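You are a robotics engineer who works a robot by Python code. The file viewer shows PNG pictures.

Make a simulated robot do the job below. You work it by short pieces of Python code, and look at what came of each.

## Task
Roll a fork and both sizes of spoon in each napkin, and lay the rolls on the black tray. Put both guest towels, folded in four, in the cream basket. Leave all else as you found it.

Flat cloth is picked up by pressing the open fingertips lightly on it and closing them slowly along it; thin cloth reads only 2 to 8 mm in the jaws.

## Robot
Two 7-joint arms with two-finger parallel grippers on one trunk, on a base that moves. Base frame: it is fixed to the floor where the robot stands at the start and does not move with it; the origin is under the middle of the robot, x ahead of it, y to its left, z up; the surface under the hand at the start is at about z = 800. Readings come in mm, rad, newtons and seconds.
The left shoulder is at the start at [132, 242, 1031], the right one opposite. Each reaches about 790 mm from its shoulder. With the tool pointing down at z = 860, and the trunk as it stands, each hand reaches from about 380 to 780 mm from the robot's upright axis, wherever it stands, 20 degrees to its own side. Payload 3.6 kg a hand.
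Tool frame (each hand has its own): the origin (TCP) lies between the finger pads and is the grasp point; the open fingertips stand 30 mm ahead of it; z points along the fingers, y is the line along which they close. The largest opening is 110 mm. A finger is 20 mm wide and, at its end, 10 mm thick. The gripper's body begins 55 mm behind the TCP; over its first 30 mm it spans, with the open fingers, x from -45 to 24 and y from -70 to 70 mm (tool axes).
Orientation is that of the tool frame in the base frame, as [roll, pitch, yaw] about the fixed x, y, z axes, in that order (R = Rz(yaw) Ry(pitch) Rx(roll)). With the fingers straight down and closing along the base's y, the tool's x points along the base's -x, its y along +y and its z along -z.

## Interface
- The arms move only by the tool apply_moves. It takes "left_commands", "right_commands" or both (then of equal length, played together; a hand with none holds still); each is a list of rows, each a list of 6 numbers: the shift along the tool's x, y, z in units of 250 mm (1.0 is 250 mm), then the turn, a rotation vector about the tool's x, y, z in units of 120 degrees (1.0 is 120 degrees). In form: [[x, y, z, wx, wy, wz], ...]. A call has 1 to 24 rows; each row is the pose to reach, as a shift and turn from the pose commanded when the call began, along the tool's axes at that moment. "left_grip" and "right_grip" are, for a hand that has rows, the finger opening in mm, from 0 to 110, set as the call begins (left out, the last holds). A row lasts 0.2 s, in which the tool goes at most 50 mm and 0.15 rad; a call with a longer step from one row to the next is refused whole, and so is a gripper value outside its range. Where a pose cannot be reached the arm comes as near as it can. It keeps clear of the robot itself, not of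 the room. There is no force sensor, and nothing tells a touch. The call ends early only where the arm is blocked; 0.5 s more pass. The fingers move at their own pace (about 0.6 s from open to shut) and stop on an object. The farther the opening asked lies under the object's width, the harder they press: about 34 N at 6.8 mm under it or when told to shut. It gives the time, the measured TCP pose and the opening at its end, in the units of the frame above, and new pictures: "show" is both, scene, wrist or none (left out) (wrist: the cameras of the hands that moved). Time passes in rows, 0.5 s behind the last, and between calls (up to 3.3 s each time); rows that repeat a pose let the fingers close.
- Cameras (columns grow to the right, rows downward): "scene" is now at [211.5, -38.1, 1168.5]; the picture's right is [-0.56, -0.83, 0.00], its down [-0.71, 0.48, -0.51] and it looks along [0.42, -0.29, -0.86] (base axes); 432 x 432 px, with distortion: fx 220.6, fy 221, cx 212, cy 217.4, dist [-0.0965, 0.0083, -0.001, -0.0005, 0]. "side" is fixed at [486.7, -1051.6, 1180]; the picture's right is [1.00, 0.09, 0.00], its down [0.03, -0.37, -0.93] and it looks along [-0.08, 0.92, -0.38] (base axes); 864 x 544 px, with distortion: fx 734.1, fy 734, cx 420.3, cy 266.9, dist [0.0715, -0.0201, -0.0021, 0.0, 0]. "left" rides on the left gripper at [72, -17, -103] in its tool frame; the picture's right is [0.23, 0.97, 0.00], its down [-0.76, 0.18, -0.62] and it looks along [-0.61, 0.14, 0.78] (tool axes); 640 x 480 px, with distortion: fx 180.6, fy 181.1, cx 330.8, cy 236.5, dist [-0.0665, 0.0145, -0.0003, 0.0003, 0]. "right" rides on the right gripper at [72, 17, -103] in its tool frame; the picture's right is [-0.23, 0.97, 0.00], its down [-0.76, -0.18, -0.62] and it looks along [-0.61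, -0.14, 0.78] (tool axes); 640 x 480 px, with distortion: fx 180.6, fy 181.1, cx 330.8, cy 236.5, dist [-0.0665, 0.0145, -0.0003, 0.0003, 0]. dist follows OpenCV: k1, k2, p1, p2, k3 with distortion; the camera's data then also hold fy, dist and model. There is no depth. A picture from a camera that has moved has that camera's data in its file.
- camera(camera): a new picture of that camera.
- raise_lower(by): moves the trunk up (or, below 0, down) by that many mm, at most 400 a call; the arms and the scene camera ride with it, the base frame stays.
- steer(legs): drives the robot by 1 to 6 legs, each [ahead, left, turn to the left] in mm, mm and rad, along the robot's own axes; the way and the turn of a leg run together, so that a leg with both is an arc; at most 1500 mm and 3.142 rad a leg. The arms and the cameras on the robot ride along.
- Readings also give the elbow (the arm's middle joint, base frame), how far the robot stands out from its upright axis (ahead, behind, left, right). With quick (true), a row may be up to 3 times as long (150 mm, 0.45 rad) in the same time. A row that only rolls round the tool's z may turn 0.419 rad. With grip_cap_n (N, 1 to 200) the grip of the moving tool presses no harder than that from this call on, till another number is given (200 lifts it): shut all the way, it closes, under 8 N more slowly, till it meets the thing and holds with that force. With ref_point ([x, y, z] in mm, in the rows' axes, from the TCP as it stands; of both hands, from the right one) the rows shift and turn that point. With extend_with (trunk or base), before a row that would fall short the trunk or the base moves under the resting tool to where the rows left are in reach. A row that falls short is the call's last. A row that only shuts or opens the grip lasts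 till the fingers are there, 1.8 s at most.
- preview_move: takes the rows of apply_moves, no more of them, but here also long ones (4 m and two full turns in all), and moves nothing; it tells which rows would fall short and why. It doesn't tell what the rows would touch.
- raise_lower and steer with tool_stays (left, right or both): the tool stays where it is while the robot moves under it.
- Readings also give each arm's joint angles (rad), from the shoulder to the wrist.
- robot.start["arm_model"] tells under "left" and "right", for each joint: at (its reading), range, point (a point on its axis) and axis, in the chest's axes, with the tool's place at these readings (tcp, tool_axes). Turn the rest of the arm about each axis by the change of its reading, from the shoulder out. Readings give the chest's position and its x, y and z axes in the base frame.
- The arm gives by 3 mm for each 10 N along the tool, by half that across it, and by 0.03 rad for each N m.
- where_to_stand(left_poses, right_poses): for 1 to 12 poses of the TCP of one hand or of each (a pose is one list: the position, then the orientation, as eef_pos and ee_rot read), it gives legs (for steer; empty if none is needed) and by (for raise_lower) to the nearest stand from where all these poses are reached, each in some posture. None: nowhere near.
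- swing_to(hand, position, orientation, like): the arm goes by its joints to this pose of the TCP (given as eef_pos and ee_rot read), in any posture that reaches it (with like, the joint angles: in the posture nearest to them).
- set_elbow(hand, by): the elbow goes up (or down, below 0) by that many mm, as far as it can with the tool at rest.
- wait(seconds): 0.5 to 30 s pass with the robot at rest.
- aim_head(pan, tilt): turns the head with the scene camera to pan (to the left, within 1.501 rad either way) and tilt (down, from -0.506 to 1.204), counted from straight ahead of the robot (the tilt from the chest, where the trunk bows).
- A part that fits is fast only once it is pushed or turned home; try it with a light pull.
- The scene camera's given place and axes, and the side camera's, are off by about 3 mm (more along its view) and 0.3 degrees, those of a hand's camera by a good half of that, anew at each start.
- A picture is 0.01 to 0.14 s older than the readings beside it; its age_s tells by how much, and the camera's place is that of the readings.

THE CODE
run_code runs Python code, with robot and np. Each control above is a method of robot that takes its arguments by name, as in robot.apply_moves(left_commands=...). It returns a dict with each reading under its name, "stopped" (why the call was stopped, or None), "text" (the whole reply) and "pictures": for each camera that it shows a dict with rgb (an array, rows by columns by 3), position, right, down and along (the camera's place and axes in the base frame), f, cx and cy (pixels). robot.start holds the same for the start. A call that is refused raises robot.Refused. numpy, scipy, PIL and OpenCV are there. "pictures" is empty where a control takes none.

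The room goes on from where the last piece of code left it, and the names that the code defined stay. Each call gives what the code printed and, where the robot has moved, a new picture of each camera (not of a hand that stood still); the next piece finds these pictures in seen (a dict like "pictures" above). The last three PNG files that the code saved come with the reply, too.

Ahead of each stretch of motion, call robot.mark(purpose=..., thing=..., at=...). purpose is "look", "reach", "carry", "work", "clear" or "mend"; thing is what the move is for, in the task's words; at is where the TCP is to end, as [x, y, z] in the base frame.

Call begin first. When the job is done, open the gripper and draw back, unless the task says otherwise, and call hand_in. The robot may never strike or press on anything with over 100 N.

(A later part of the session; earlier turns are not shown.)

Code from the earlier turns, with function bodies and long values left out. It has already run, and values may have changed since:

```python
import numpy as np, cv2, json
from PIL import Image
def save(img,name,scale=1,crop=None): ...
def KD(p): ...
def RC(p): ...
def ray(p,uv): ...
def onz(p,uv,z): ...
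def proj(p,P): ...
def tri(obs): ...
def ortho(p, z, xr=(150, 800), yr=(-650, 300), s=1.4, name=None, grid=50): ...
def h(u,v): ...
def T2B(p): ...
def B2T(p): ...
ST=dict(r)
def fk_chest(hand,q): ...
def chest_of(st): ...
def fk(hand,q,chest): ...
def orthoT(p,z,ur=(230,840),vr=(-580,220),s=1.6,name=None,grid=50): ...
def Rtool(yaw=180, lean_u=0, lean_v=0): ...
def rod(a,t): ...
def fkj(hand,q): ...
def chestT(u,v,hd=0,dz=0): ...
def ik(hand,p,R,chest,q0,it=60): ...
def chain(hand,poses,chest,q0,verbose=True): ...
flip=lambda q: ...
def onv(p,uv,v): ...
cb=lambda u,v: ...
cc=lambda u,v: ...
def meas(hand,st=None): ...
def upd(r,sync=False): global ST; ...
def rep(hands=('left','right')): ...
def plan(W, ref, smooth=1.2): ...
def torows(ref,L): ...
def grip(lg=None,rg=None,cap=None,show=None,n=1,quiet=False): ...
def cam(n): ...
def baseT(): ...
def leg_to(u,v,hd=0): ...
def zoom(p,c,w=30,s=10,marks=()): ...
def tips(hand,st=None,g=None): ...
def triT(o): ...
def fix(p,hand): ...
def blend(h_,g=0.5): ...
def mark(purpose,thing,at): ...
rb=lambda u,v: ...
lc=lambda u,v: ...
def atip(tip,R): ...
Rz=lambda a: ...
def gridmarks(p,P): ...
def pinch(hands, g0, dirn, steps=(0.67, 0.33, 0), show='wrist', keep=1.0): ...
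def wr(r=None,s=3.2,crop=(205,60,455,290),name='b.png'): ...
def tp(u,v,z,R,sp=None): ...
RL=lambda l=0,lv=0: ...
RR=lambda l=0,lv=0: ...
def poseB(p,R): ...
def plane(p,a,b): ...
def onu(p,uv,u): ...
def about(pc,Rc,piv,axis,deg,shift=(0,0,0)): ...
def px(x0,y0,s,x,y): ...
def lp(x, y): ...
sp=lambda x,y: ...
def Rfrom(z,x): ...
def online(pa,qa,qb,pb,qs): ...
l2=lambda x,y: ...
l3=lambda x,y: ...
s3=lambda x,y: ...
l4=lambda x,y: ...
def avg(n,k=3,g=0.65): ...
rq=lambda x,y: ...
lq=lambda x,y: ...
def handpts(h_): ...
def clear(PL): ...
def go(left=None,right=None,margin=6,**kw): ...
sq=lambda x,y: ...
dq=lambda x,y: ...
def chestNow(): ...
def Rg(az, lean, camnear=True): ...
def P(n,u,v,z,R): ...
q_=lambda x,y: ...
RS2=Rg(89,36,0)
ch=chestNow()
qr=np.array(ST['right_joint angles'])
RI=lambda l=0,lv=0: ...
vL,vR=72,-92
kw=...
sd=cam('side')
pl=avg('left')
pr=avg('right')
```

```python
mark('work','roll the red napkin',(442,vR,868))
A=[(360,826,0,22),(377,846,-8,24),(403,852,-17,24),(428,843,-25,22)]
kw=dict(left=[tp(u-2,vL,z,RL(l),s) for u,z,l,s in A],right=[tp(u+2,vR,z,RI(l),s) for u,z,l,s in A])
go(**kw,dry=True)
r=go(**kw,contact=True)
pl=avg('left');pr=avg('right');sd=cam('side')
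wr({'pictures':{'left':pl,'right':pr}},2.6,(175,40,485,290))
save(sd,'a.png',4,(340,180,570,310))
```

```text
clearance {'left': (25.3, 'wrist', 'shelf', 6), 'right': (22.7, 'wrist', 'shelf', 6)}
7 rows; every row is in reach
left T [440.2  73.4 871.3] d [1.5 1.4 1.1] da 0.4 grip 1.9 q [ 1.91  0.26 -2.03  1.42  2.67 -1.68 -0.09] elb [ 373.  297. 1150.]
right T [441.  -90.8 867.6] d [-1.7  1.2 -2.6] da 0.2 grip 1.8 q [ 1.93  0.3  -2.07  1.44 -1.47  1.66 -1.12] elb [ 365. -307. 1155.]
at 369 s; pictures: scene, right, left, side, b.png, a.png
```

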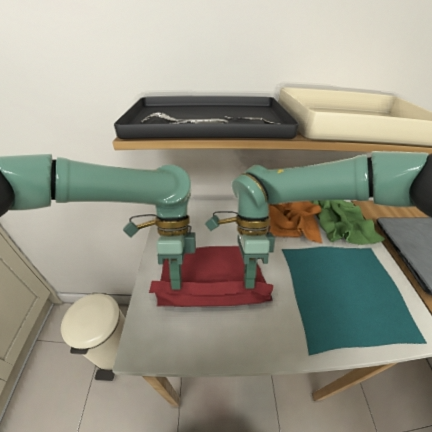

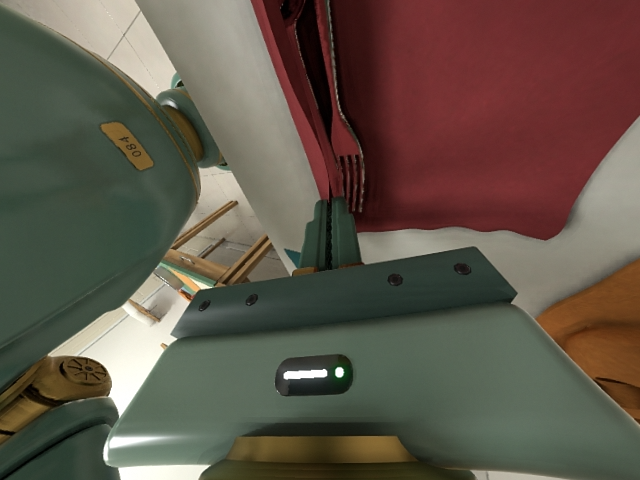

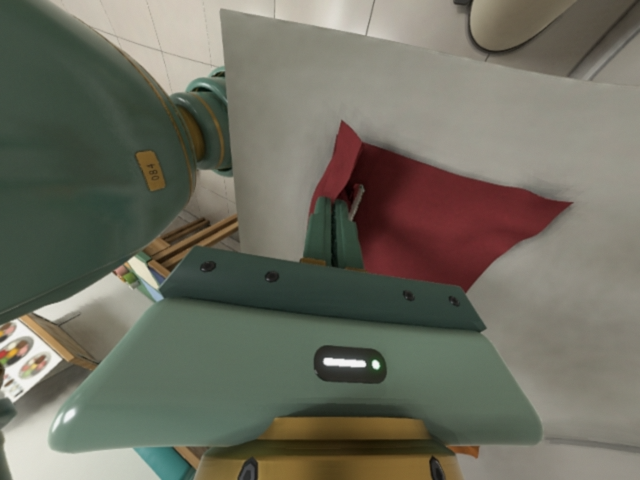

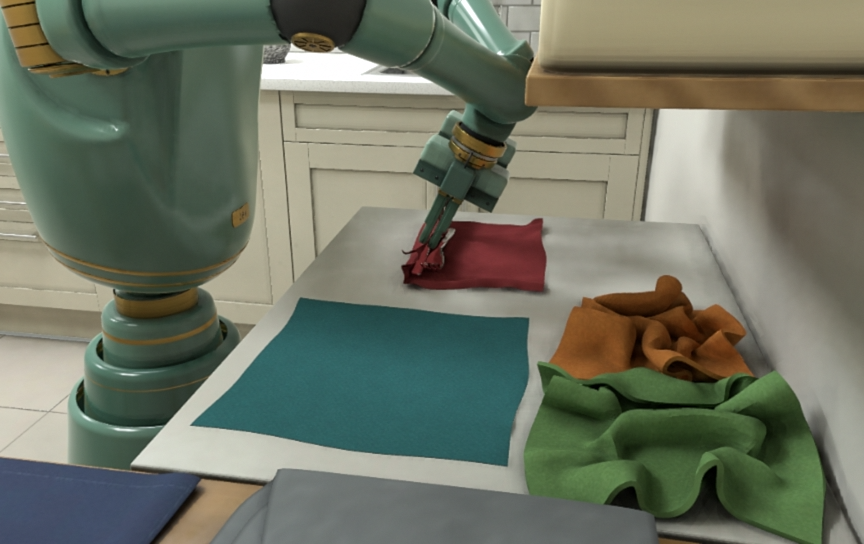

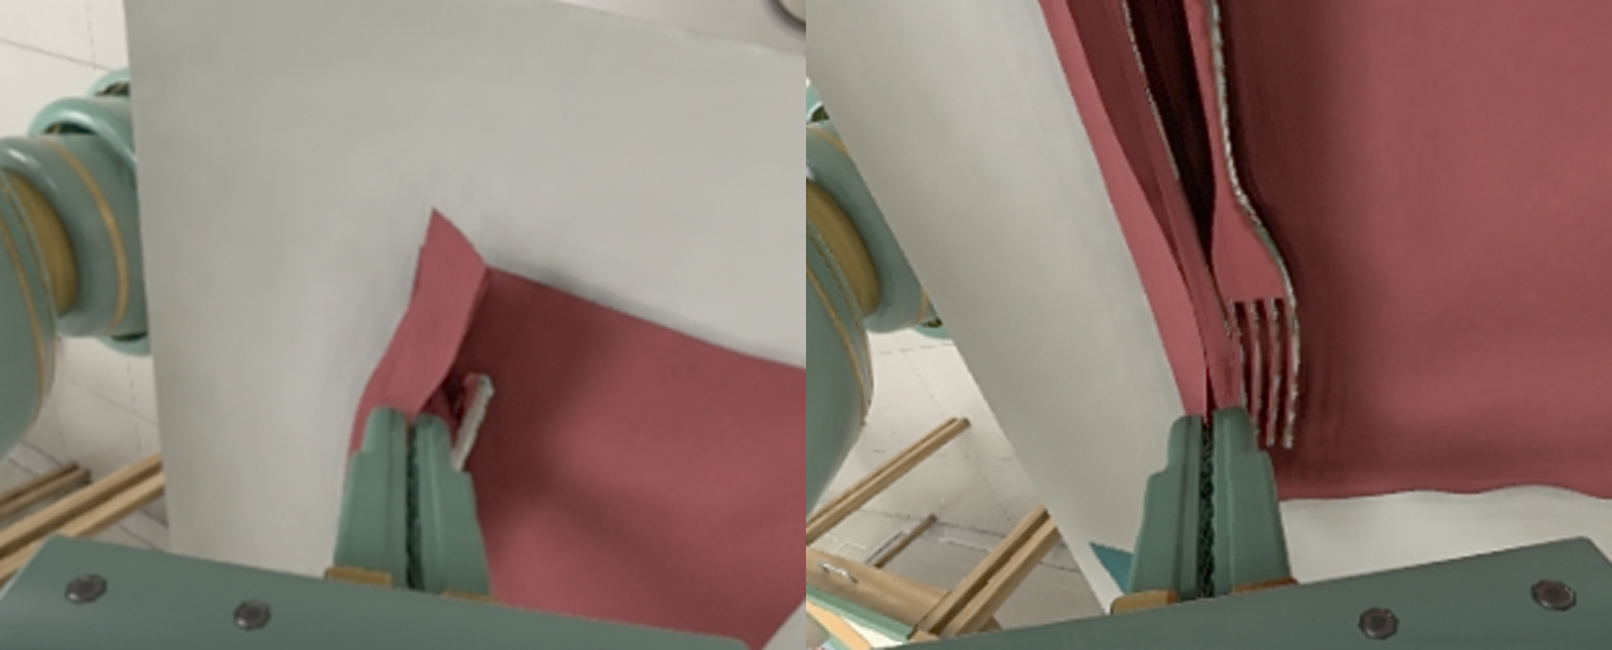

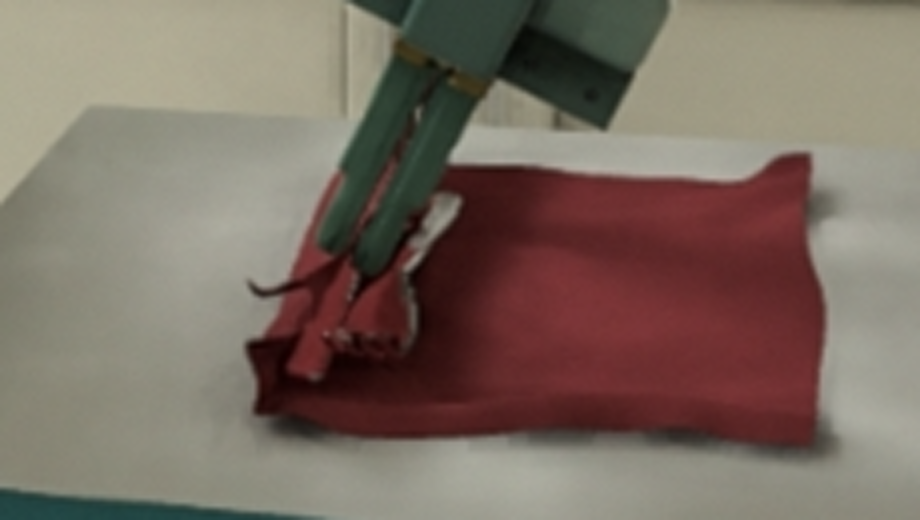

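```python
r=go(left=[tp(442,vL,836,RL(-25),16),tp(452,vL,829,RL(-24),14)],right=[tp(445,vR,836,RI(-25),16),tp(454,vR,830,RI(-24),14)],contact=True)
r=grip(16,16)
sd=cam('side');save(sd,'a.png',4,(340,180,570,310))
sc=cam('scene');orthoT(sc,803,(340,620),(-180,180),2.4,'o1.png',20)
pl=avg('left');pr=avg('right')
wr({'pictures':{'left':pl,'right':pr}},2.6,(175,40,485,290))
```

```text
left T [463.8  72.1 855.4] d [-0.4  0.1 -1. ] da 0.2 grip 1.9 q [ 1.82  0.24 -1.96  1.28  2.62 -1.76 -0.1 ] elb [ 372.  290. 1125.]
right T [466.8 -91.6 856.5] d [ 0.6  0.4 -0.9] da 0.1 grip 1.8 q [ 1.9   0.25 -2.08  1.31 -1.47  1.67 -1.2 ] elb [ 371. -295. 1142.]
left T [464.   71.  855.4] d [-0.2 -1.  -1. ] da 0.2 grip 16.0 q [ 1.82  0.23 -1.96  1.28  2.62 -1.76 -0.1 ] elb [ 371.  288. 1123.]
right T [466.9 -91.7 856.3] d [ 0.7  0.3 -1.1] da 0.2 grip 16.1 q [ 1.9   0.25 -2.08  1.31 -1.47  1.67 -1.2 ] elb [ 371. -295. 1142.]
at 371 s; pictures: scene, right, left, side, a.png, o1.png, b.png
```

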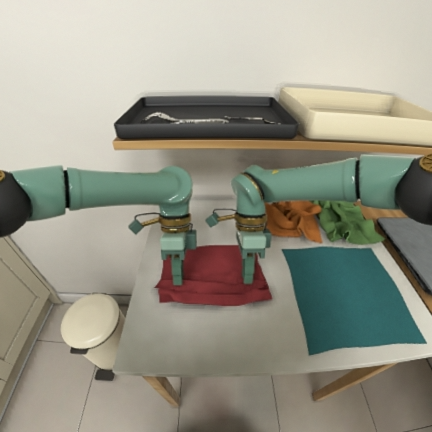

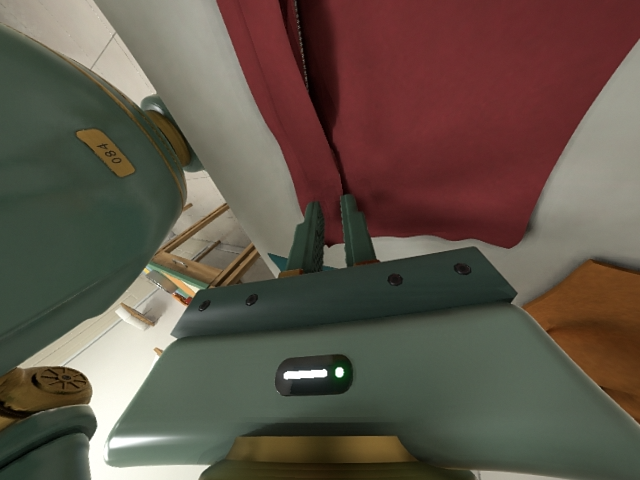

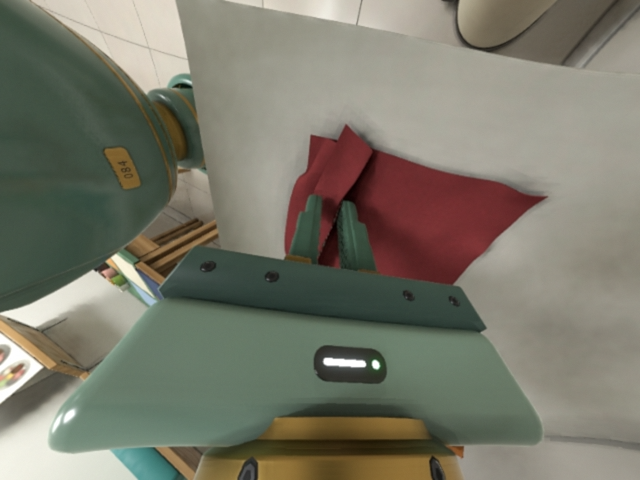

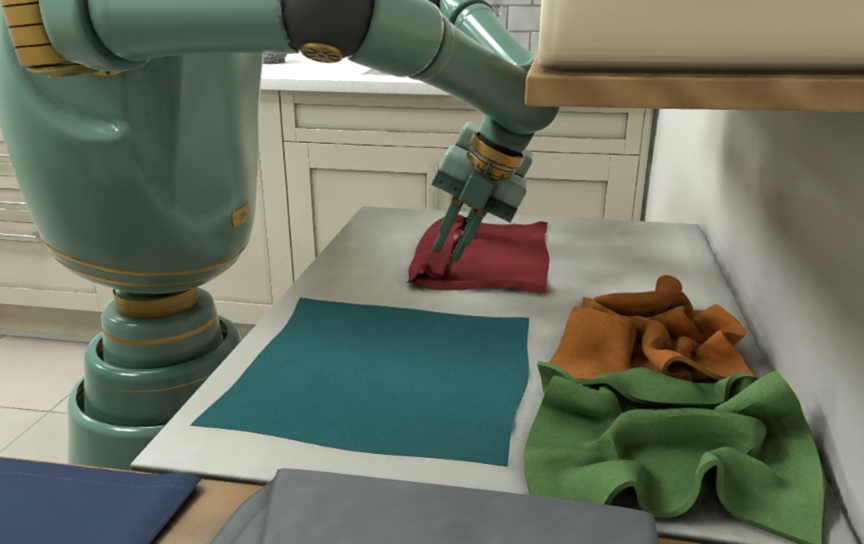

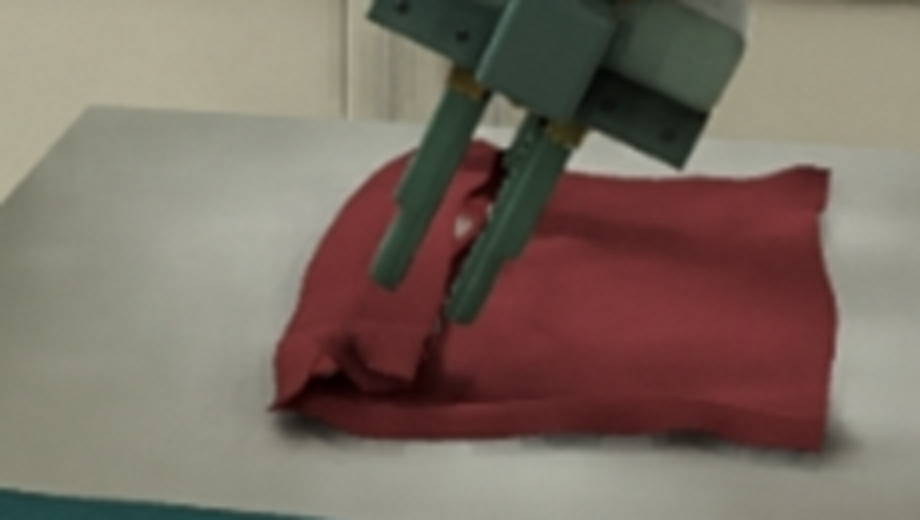

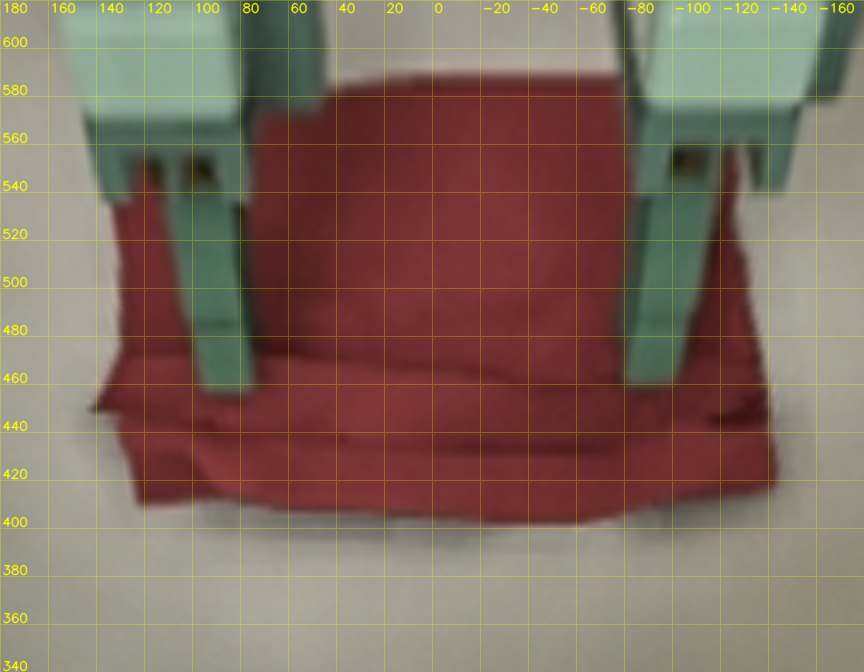

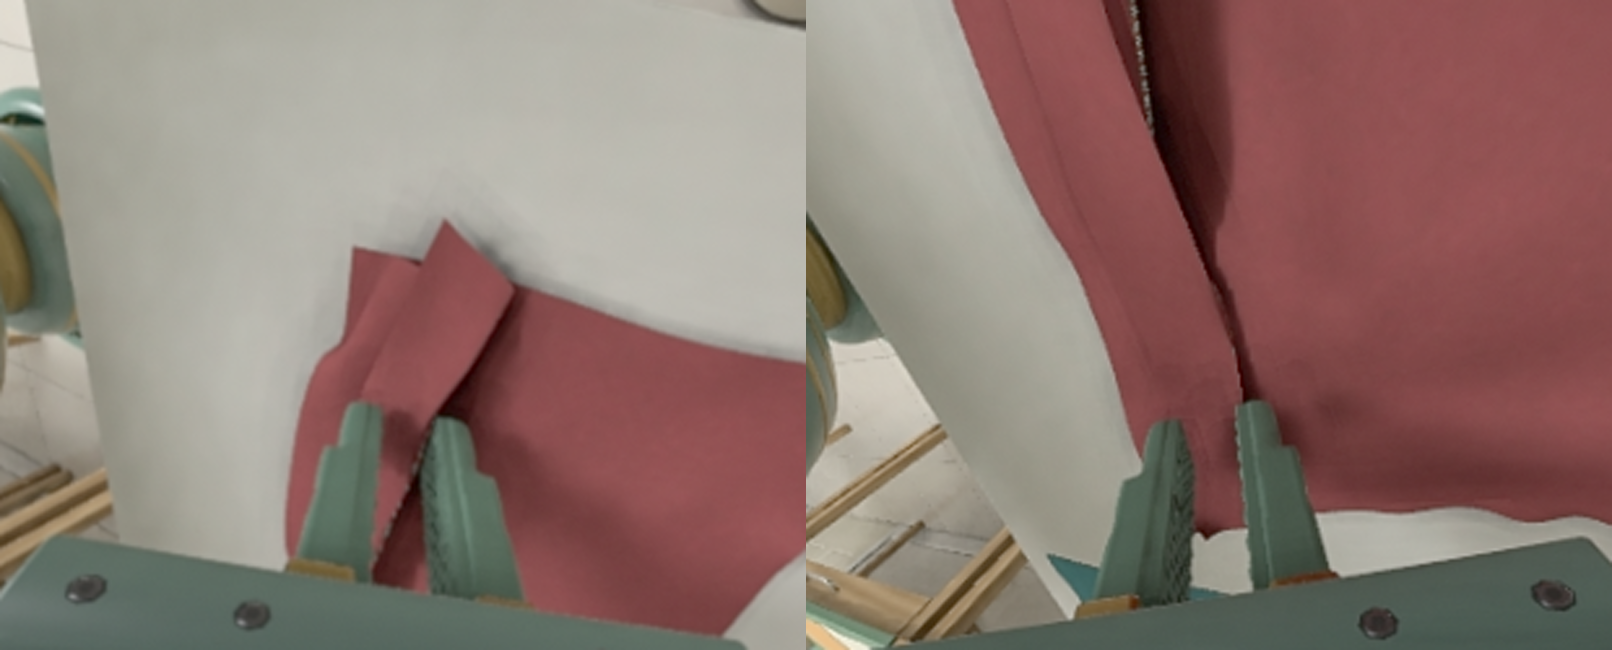

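```python
mark('reach','far edge of the red napkin',(561,vR,830))
kw=dict(left=[tp(466,vL,836,RL(-20),18),tp(510,vL,828,RL(-8),30),tp(554,vL,812,RL(0),26)],right=[tp(468,vR,837,RI(-20),18),tp(514,vR,828,RI(-8),30),tp(561,vR,811,RI(0),26)],lg=41,rg=41)
go(**kw,dry=True)
r=go(**kw)
pl=avg('left');pr=avg('right');sd=cam('side')
orthoT(pl,802,(400,620),(0,170),4,'o1.png',10);orthoT(pr,802,(400,620),(-170,20),4,'o2.png',10);
save(sd,'a.png',4,(340,180,570,310))
```

```text
clearance {'left': (10.0, 'wrist', 'shelf', 2), 'right': (8.2, 'wrist', 'shelf', 2)}
6 rows; every row is in reach
left T [554.8  71.5 841.7] d [ 0.8 -0.5 -0.3] da 0.1 grip 40.8 q [ 1.79  0.22 -1.92  1.2   2.14 -1.49 -0.17] elb [ 372.  278. 1116.]
right T [560.7 -92.4 839.4] d [-0.3 -0.4 -1.6] da 0.3 grip 40.9 q [ 1.88  0.21 -2.08  1.2  -1.67  1.37 -1.06] elb [ 373. -282. 1135.]
at 372 s; pictures: scene, right, left, side, o1.png, o2.png, a.png
```

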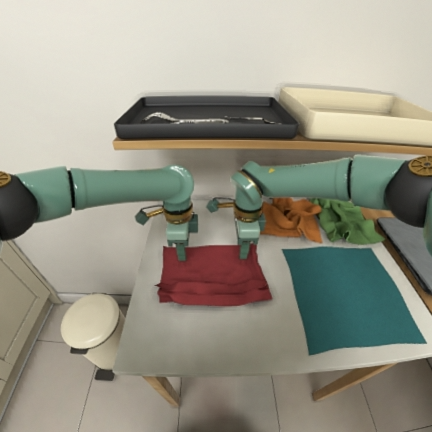

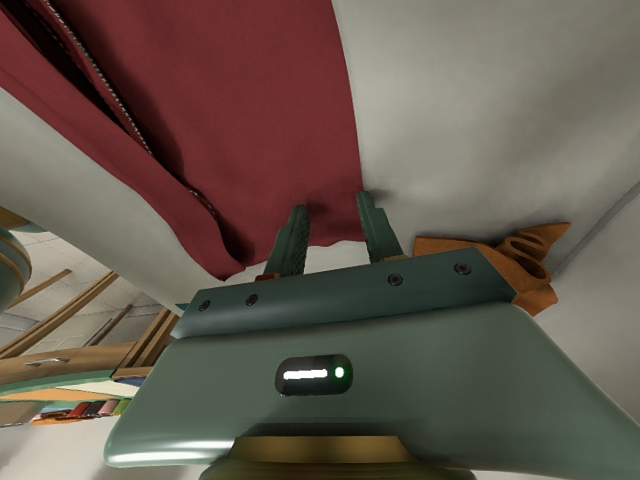

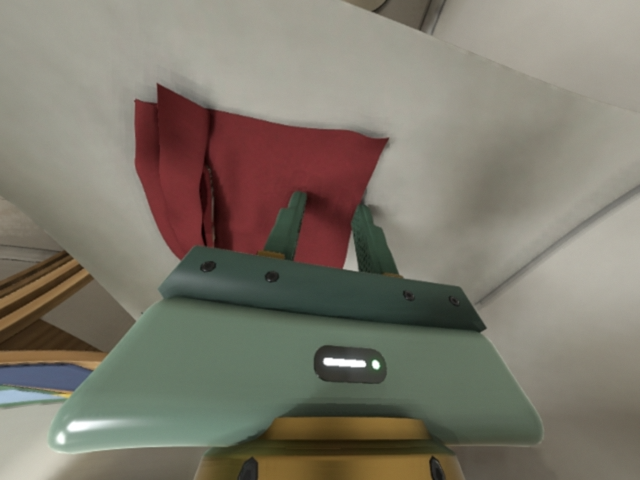

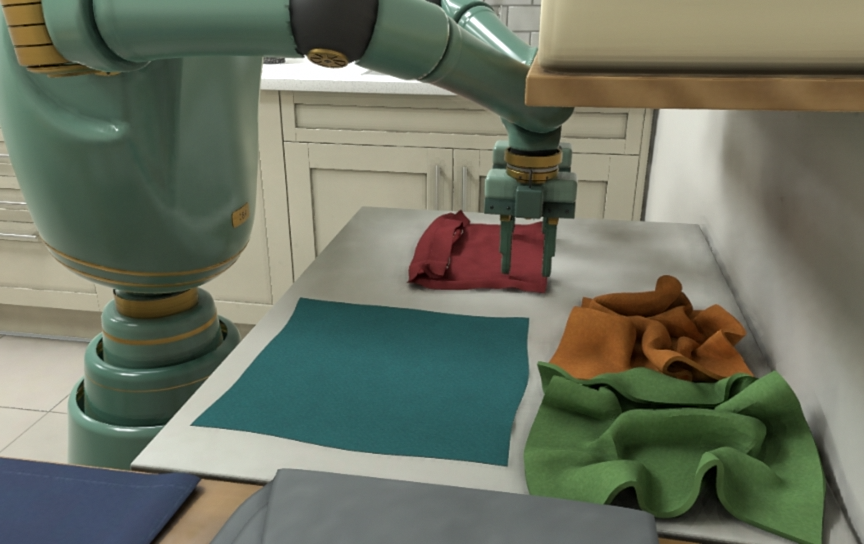

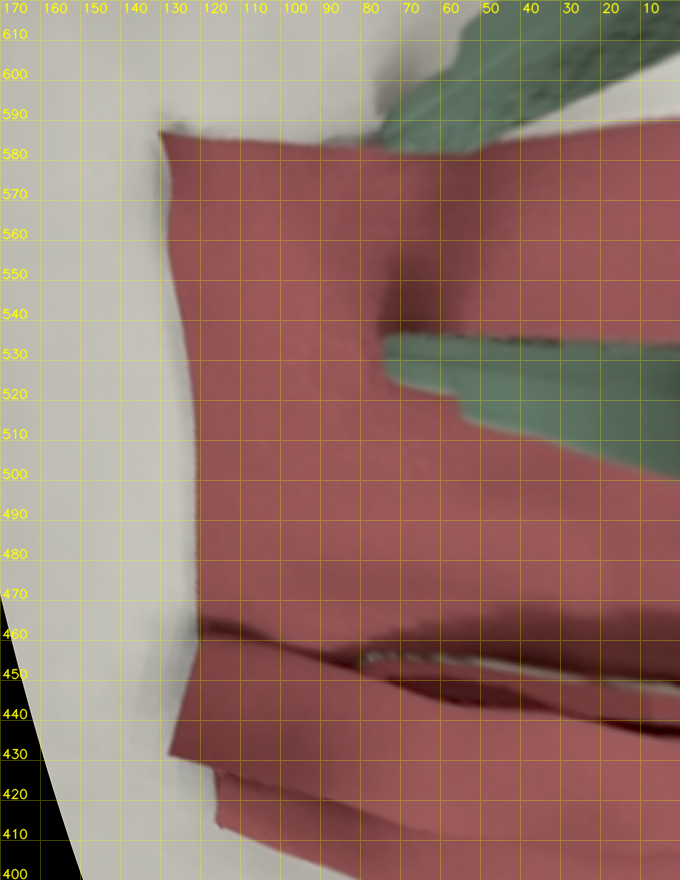

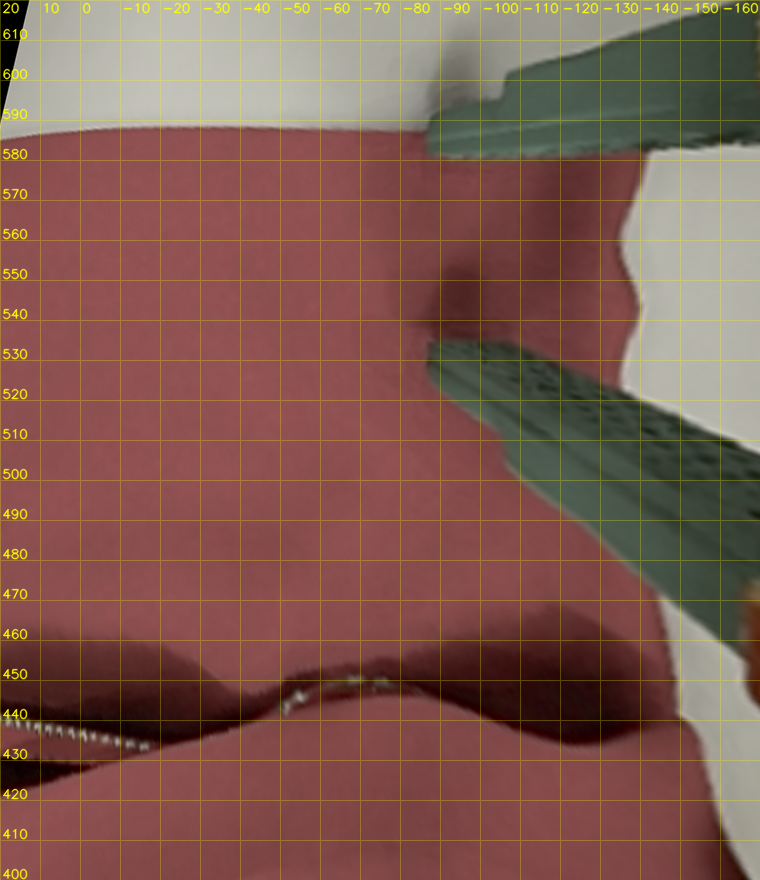

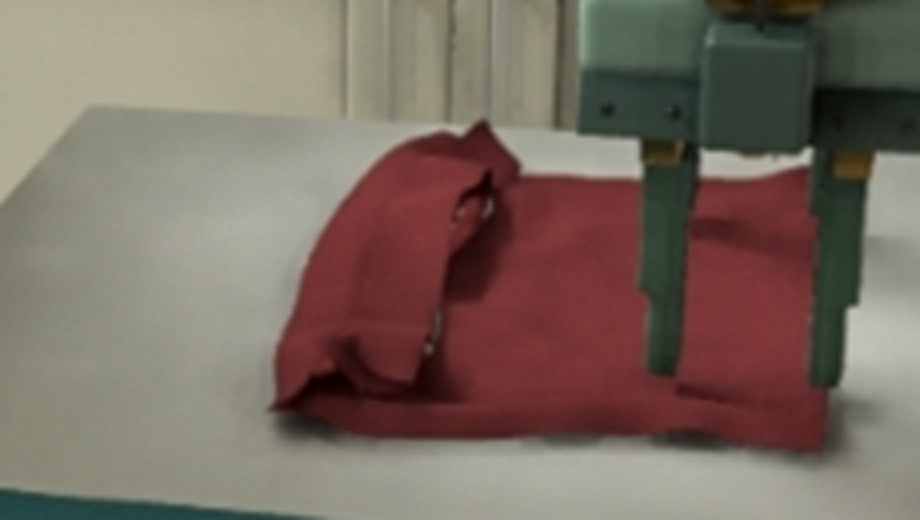

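```python
r=go(left=[tp(554,vL,799.3,RL(0),10)],right=[tp(561,vR,799.6,RI(0),10)])
r=pinch(('left','right'),41,(-1,0,0),show=None)
pl=avg('left');pr=avg('right')
wr({'pictures':{'left':pl,'right':pr}},2.6,(175,40,485,290))
```

```text
left T [554.8  72.1 830.8] d [0.8 0.1 1.5] da 0.2 grip 40.8 q [ 1.78  0.2  -1.94  1.19  2.13 -1.45 -0.19] elb [ 376.  279. 1115.]
right T [561.1 -91.7 831. ] d [0.1 0.3 1.4] da 0.2 grip 40.9 q [ 1.85  0.2  -2.08  1.18 -1.68  1.35 -1.06] elb [ 371. -280. 1133.]
left T [535.8  72.3 830.6] d [0.3 0.3 1.3] da 0.3 grip 1.9 q [ 1.8   0.25 -1.96  1.31  2.1  -1.43 -0.12] elb [ 371.  293. 1120.]
right T [540.  -90.9 831.9] d [-2.5  1.1  2.3] da 0.3 grip 1.8 q [ 1.88  0.25 -2.09  1.31 -1.71  1.32 -0.96] elb [ 370. -295. 1142.]
at 377 s; pictures: scene, right, left, side, b.png
```

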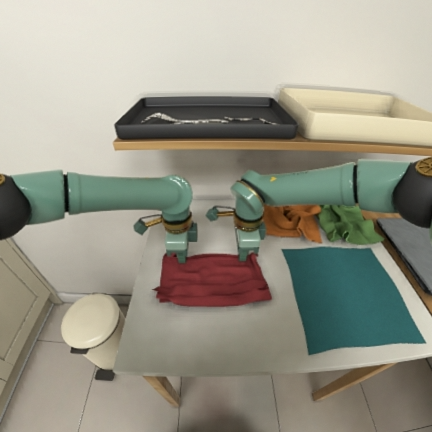

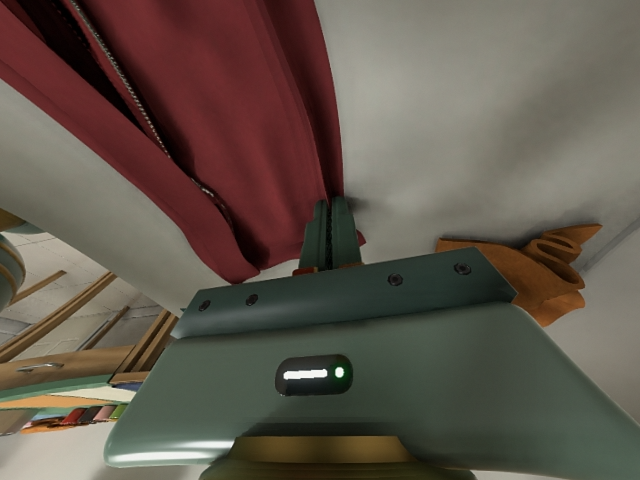

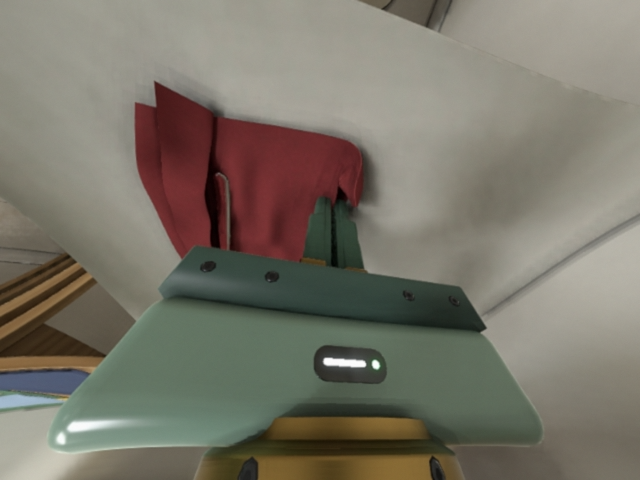

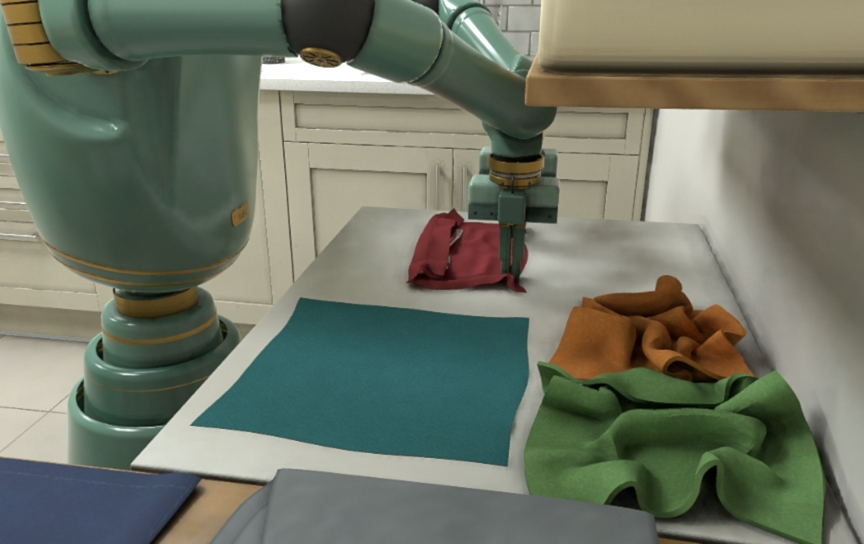

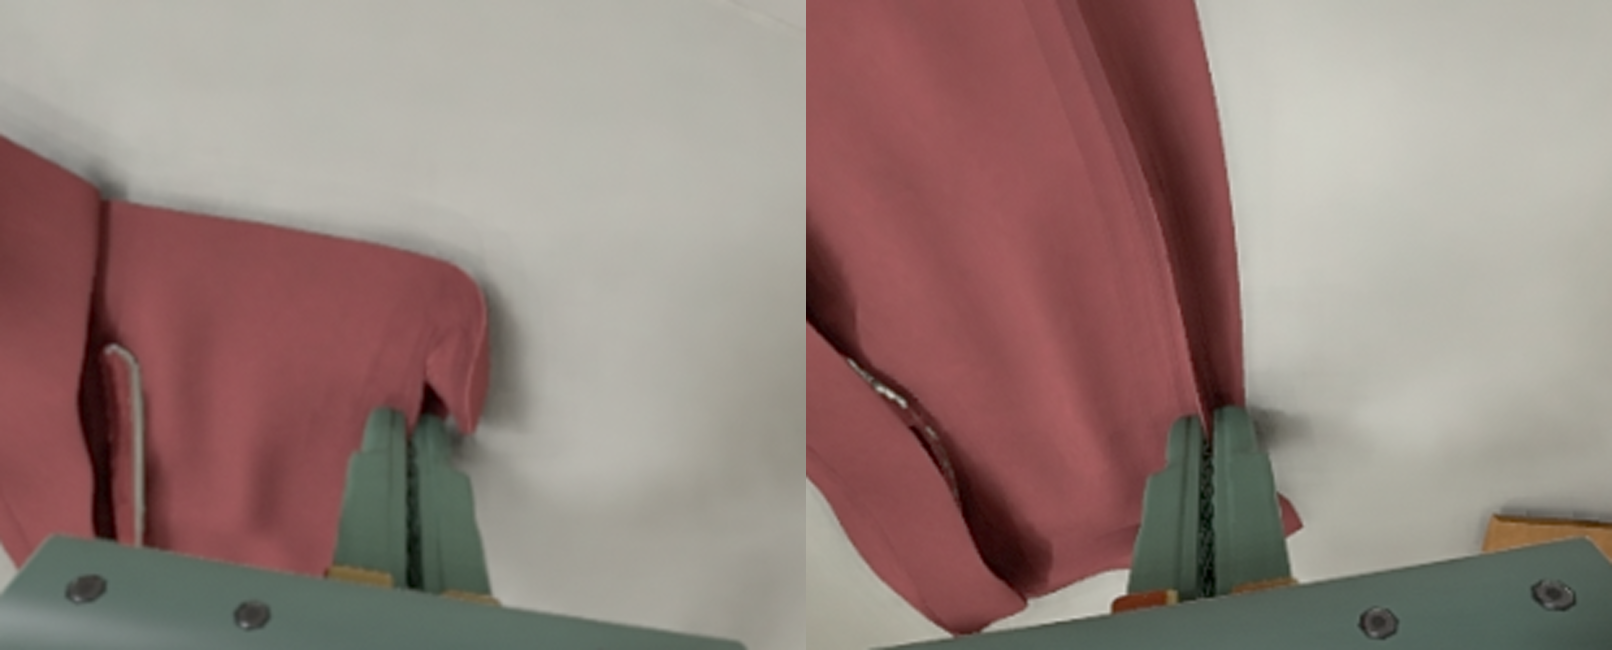

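```python
mark('work','roll the red napkin',(366,vR,838))
B=[(529,836,5,26),(504,870,11,28),(462,891,16,28),(418,884,21,28),(390,856,25,24)]
kw=dict(left=[tp(u-2,vL,z,RL(l),s) for u,z,l,s in B],right=[tp(u+2,vR,z,RI(l),s) for u,z,l,s in B])
go(**kw,dry=True)
r=go(**kw,contact=True)
pl=avg('left');pr=avg('right');sd=cam('side')
wr({'pictures':{'left':pl,'right':pr}},2.6,(175,40,485,290))
save(sd,'a.png',4,(320,170,550,310))
```

```text
clearance {'left': (25.5, 'wrist', 'shelf', 1), 'right': (22.2, 'wrist', 'shelf', 1)}
10 rows; every row is in reach
left T [376.8  73.8 881.8] d [ 1.5  1.8 -1.4] da 0.2 grip 1.9 q [ 2.11  0.3  -2.13  2.31  1.49 -1.45  0.98] elb [ 358.  314. 1204.]
right T [378.7 -93.2 886.2] d [-0.6 -1.2  3. ] da 0.3 grip 1.8 q [ 2.17  0.36 -2.18  2.35 -2.47  1.38  0.14] elb [ 344. -329. 1222.]
at 380 s; pictures: scene, right, left, side, b.png, a.png
```

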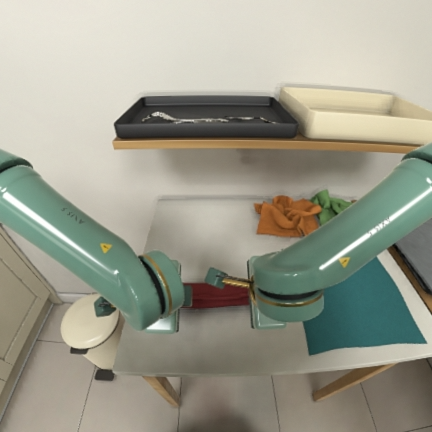

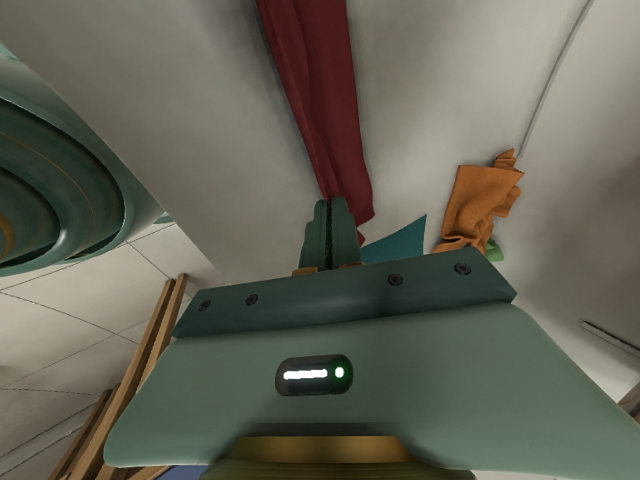

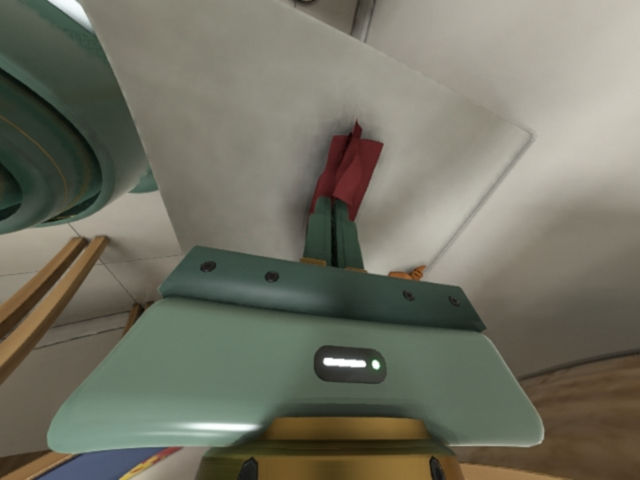

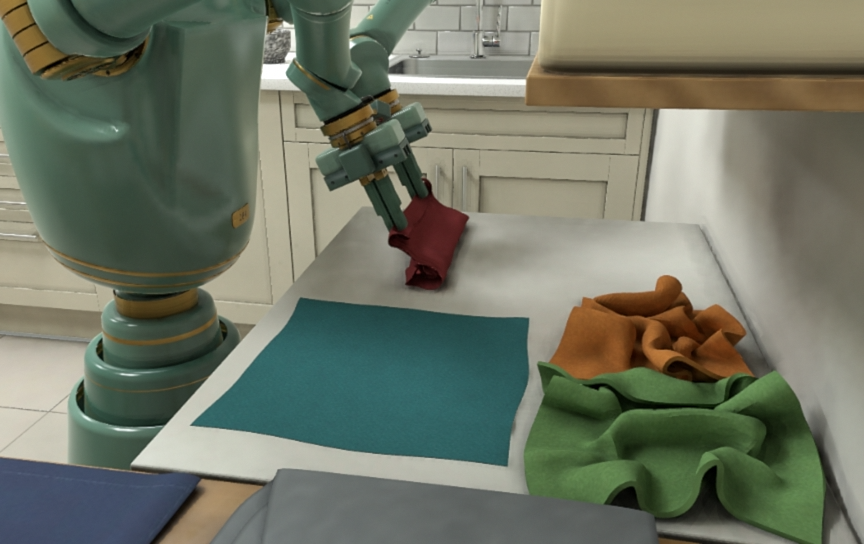

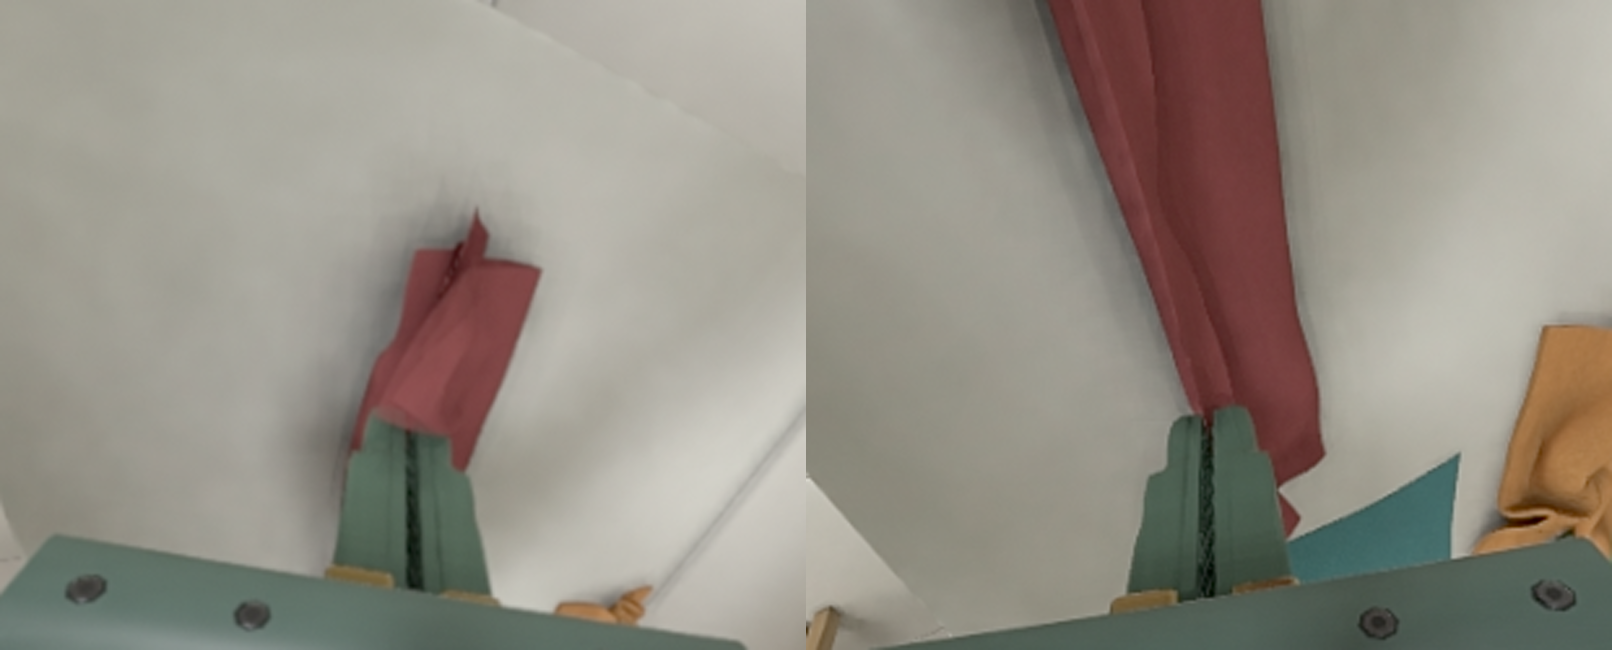

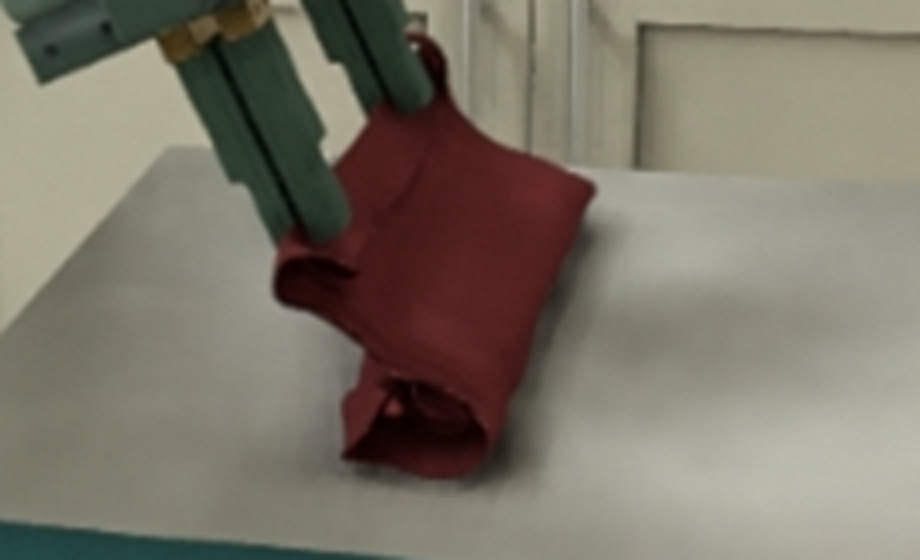

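```python
B=[(378,826,26,20),(381,811,26,14)]
kw=dict(left=[tp(u-1,vL,z,RL(l),s) for u,z,l,s in B],right=[tp(u+1,vR,z,RI(l),s) for u,z,l,s in B])
r=go(**kw,contact=True)
r=grip(22,22)
pl=avg('left');pr=avg('right');sd=cam('side')
wr({'pictures':{'left':pl,'right':pr}},2.6,(175,40,485,290))
save(sd,'a.png',4,(320,170,550,310))
```

```text
left T [367.3  71.6 836.9] d [ 0.4 -0.4 -1.1] da 0.1 grip 1.9 q [ 1.98  0.26 -2.21  2.29  1.33 -1.48  1.09] elb [ 369.  297. 1168.]
right T [369.9 -92.5 839.8] d [ 1.  -0.5  1.8] da 0.3 grip 1.8 q [ 2.05  0.29 -2.28  2.33 -2.67  1.4   0.28] elb [ 361. -309. 1189.]
left T [367.2  71.2 835.7] d [ 0.3 -0.8 -2.3] da 0.1 grip 22.0 q [ 1.98  0.26 -2.21  2.29  1.33 -1.49  1.09] elb [ 367.  295. 1170.]
right T [370.2 -92.3 839.7] d [ 1.3 -0.3  1.7] da 0.3 grip 21.9 q [ 2.05  0.29 -2.28  2.33 -2.67  1.4   0.28] elb [ 361. -309. 1189.]
at 383 s; pictures: scene, right, left, side, b.png, a.png
```

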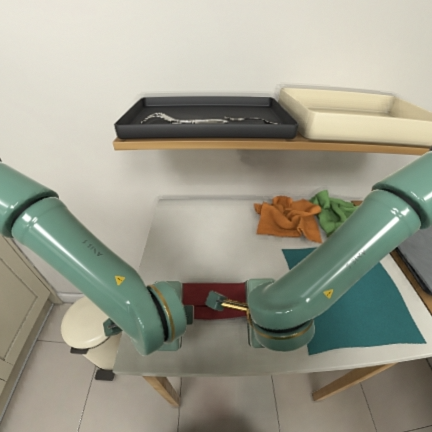

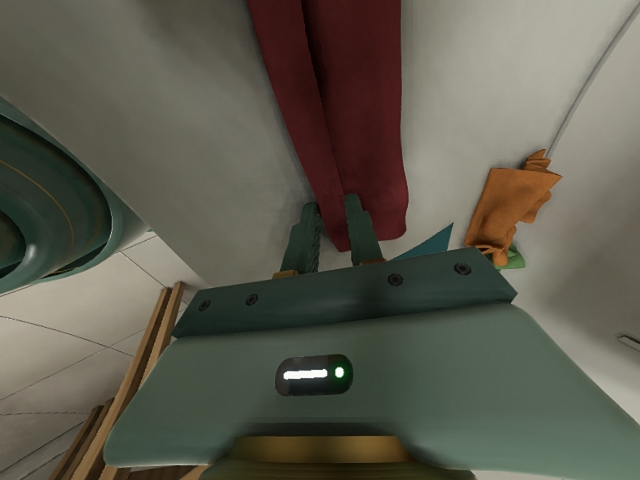

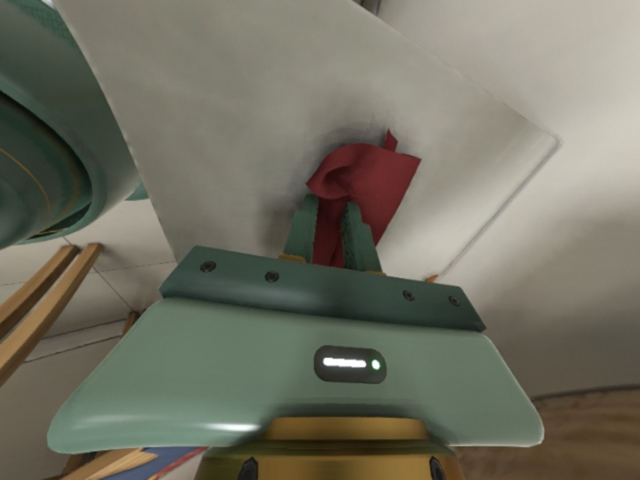

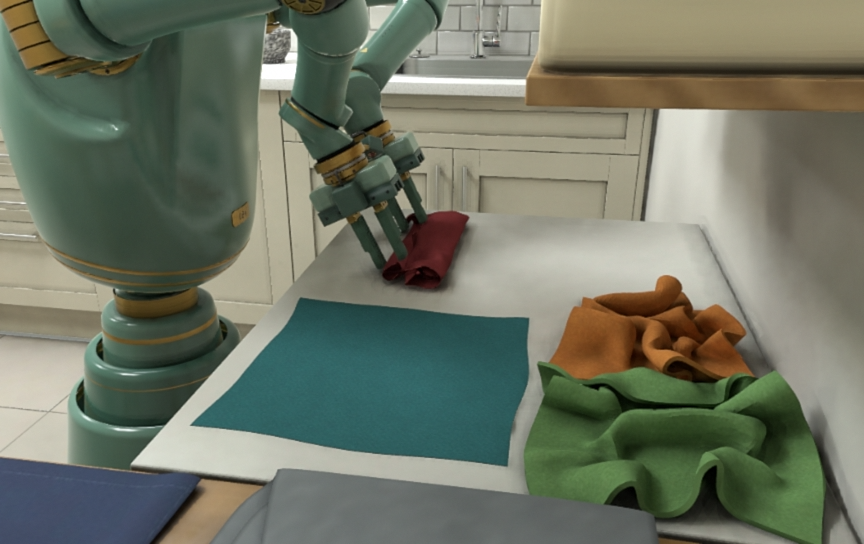

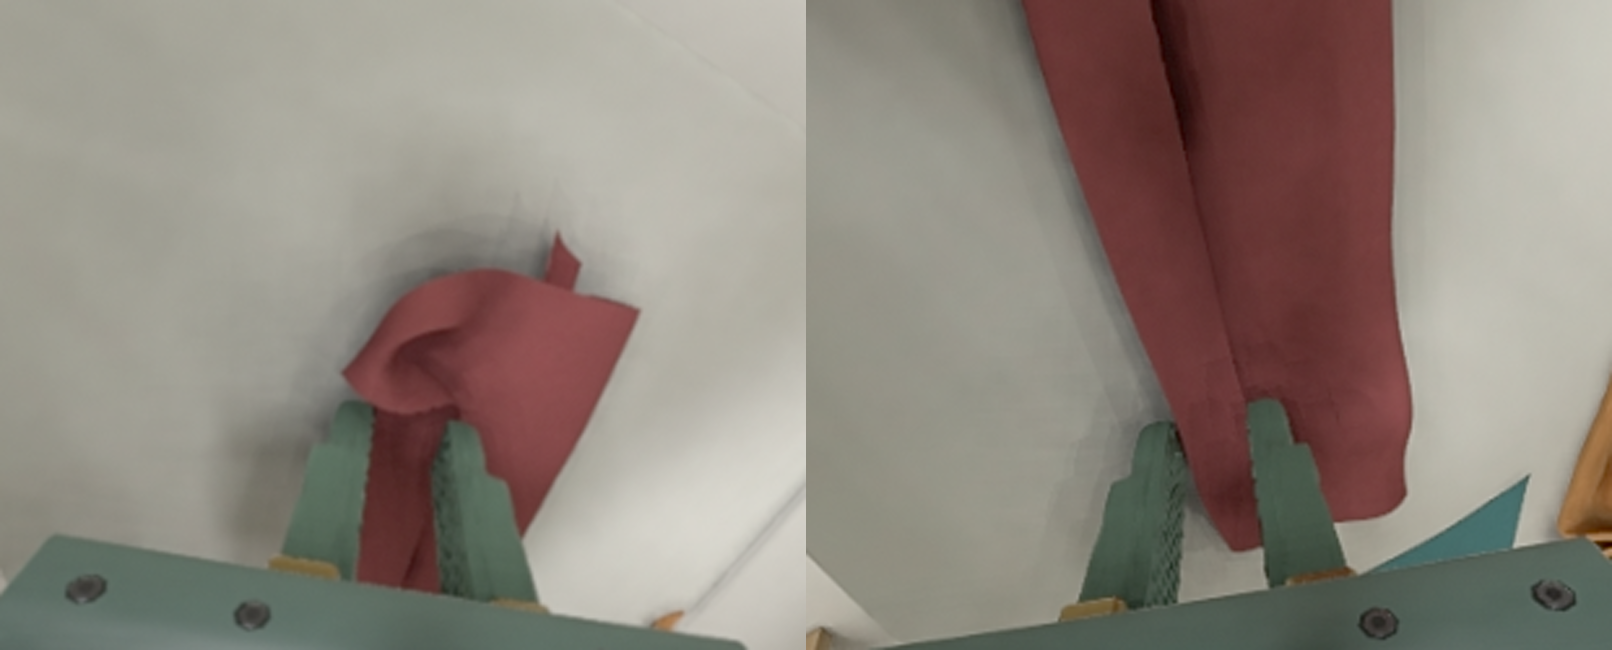

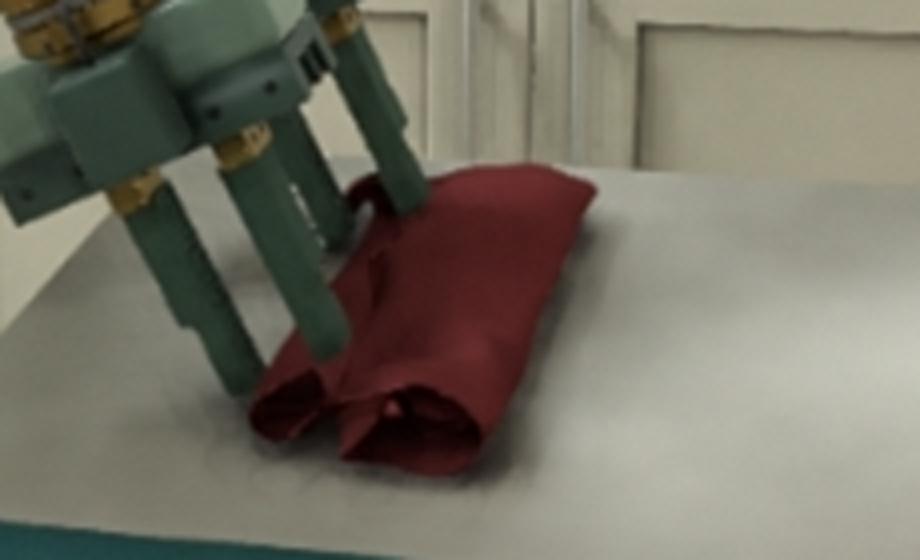

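```python
mark('reach','ends of the red roll',(422,-133,870))
r=go(left=[tp(373,vL+2,826,RL(25),16),tp(378,vL+10,848,RL(19),24)],right=[tp(375,vR-2,828,RI(25),16),tp(380,vR-10,850,RI(19),24)],contact=True,quiet=True)
r=go(left=[tp(405,102,856,RL(6)),tp(422,111,842,RL(0),24)],right=[tp(405,-124,856,RI(6)),tp(422,-133,842,RI(0),24)],lg=102,rg=102)
pl=avg('left');pr=avg('right');sd=cam('side');sc=cam('scene')
orthoT(pl,812,(340,500),(0,170),4.5,'o1.png',10);orthoT(pr,812,(340,500),(-180,0),4.5,'o2.png',10);
save(sd,'a.png',5,(360,190,510,310))
```

```text
left T [422.5 110.8 872.8] d [ 0.5 -0.2  0.8] da 0.5 grip 101.8 q [ 2.03  0.49 -2.08  1.95  2.03 -1.34  0.18] elb [ 347.  366. 1183.]
right T [ 422.2 -135.2  872.3] d [ 0.2 -2.2  0.3] da 0.3 grip 101.9 q [ 2.11  0.52 -2.18  1.97 -1.8   1.25 -0.58] elb [ 333. -373. 1197.]
at 385 s; pictures: scene, right, left, side, o1.png, o2.png, a.png
```

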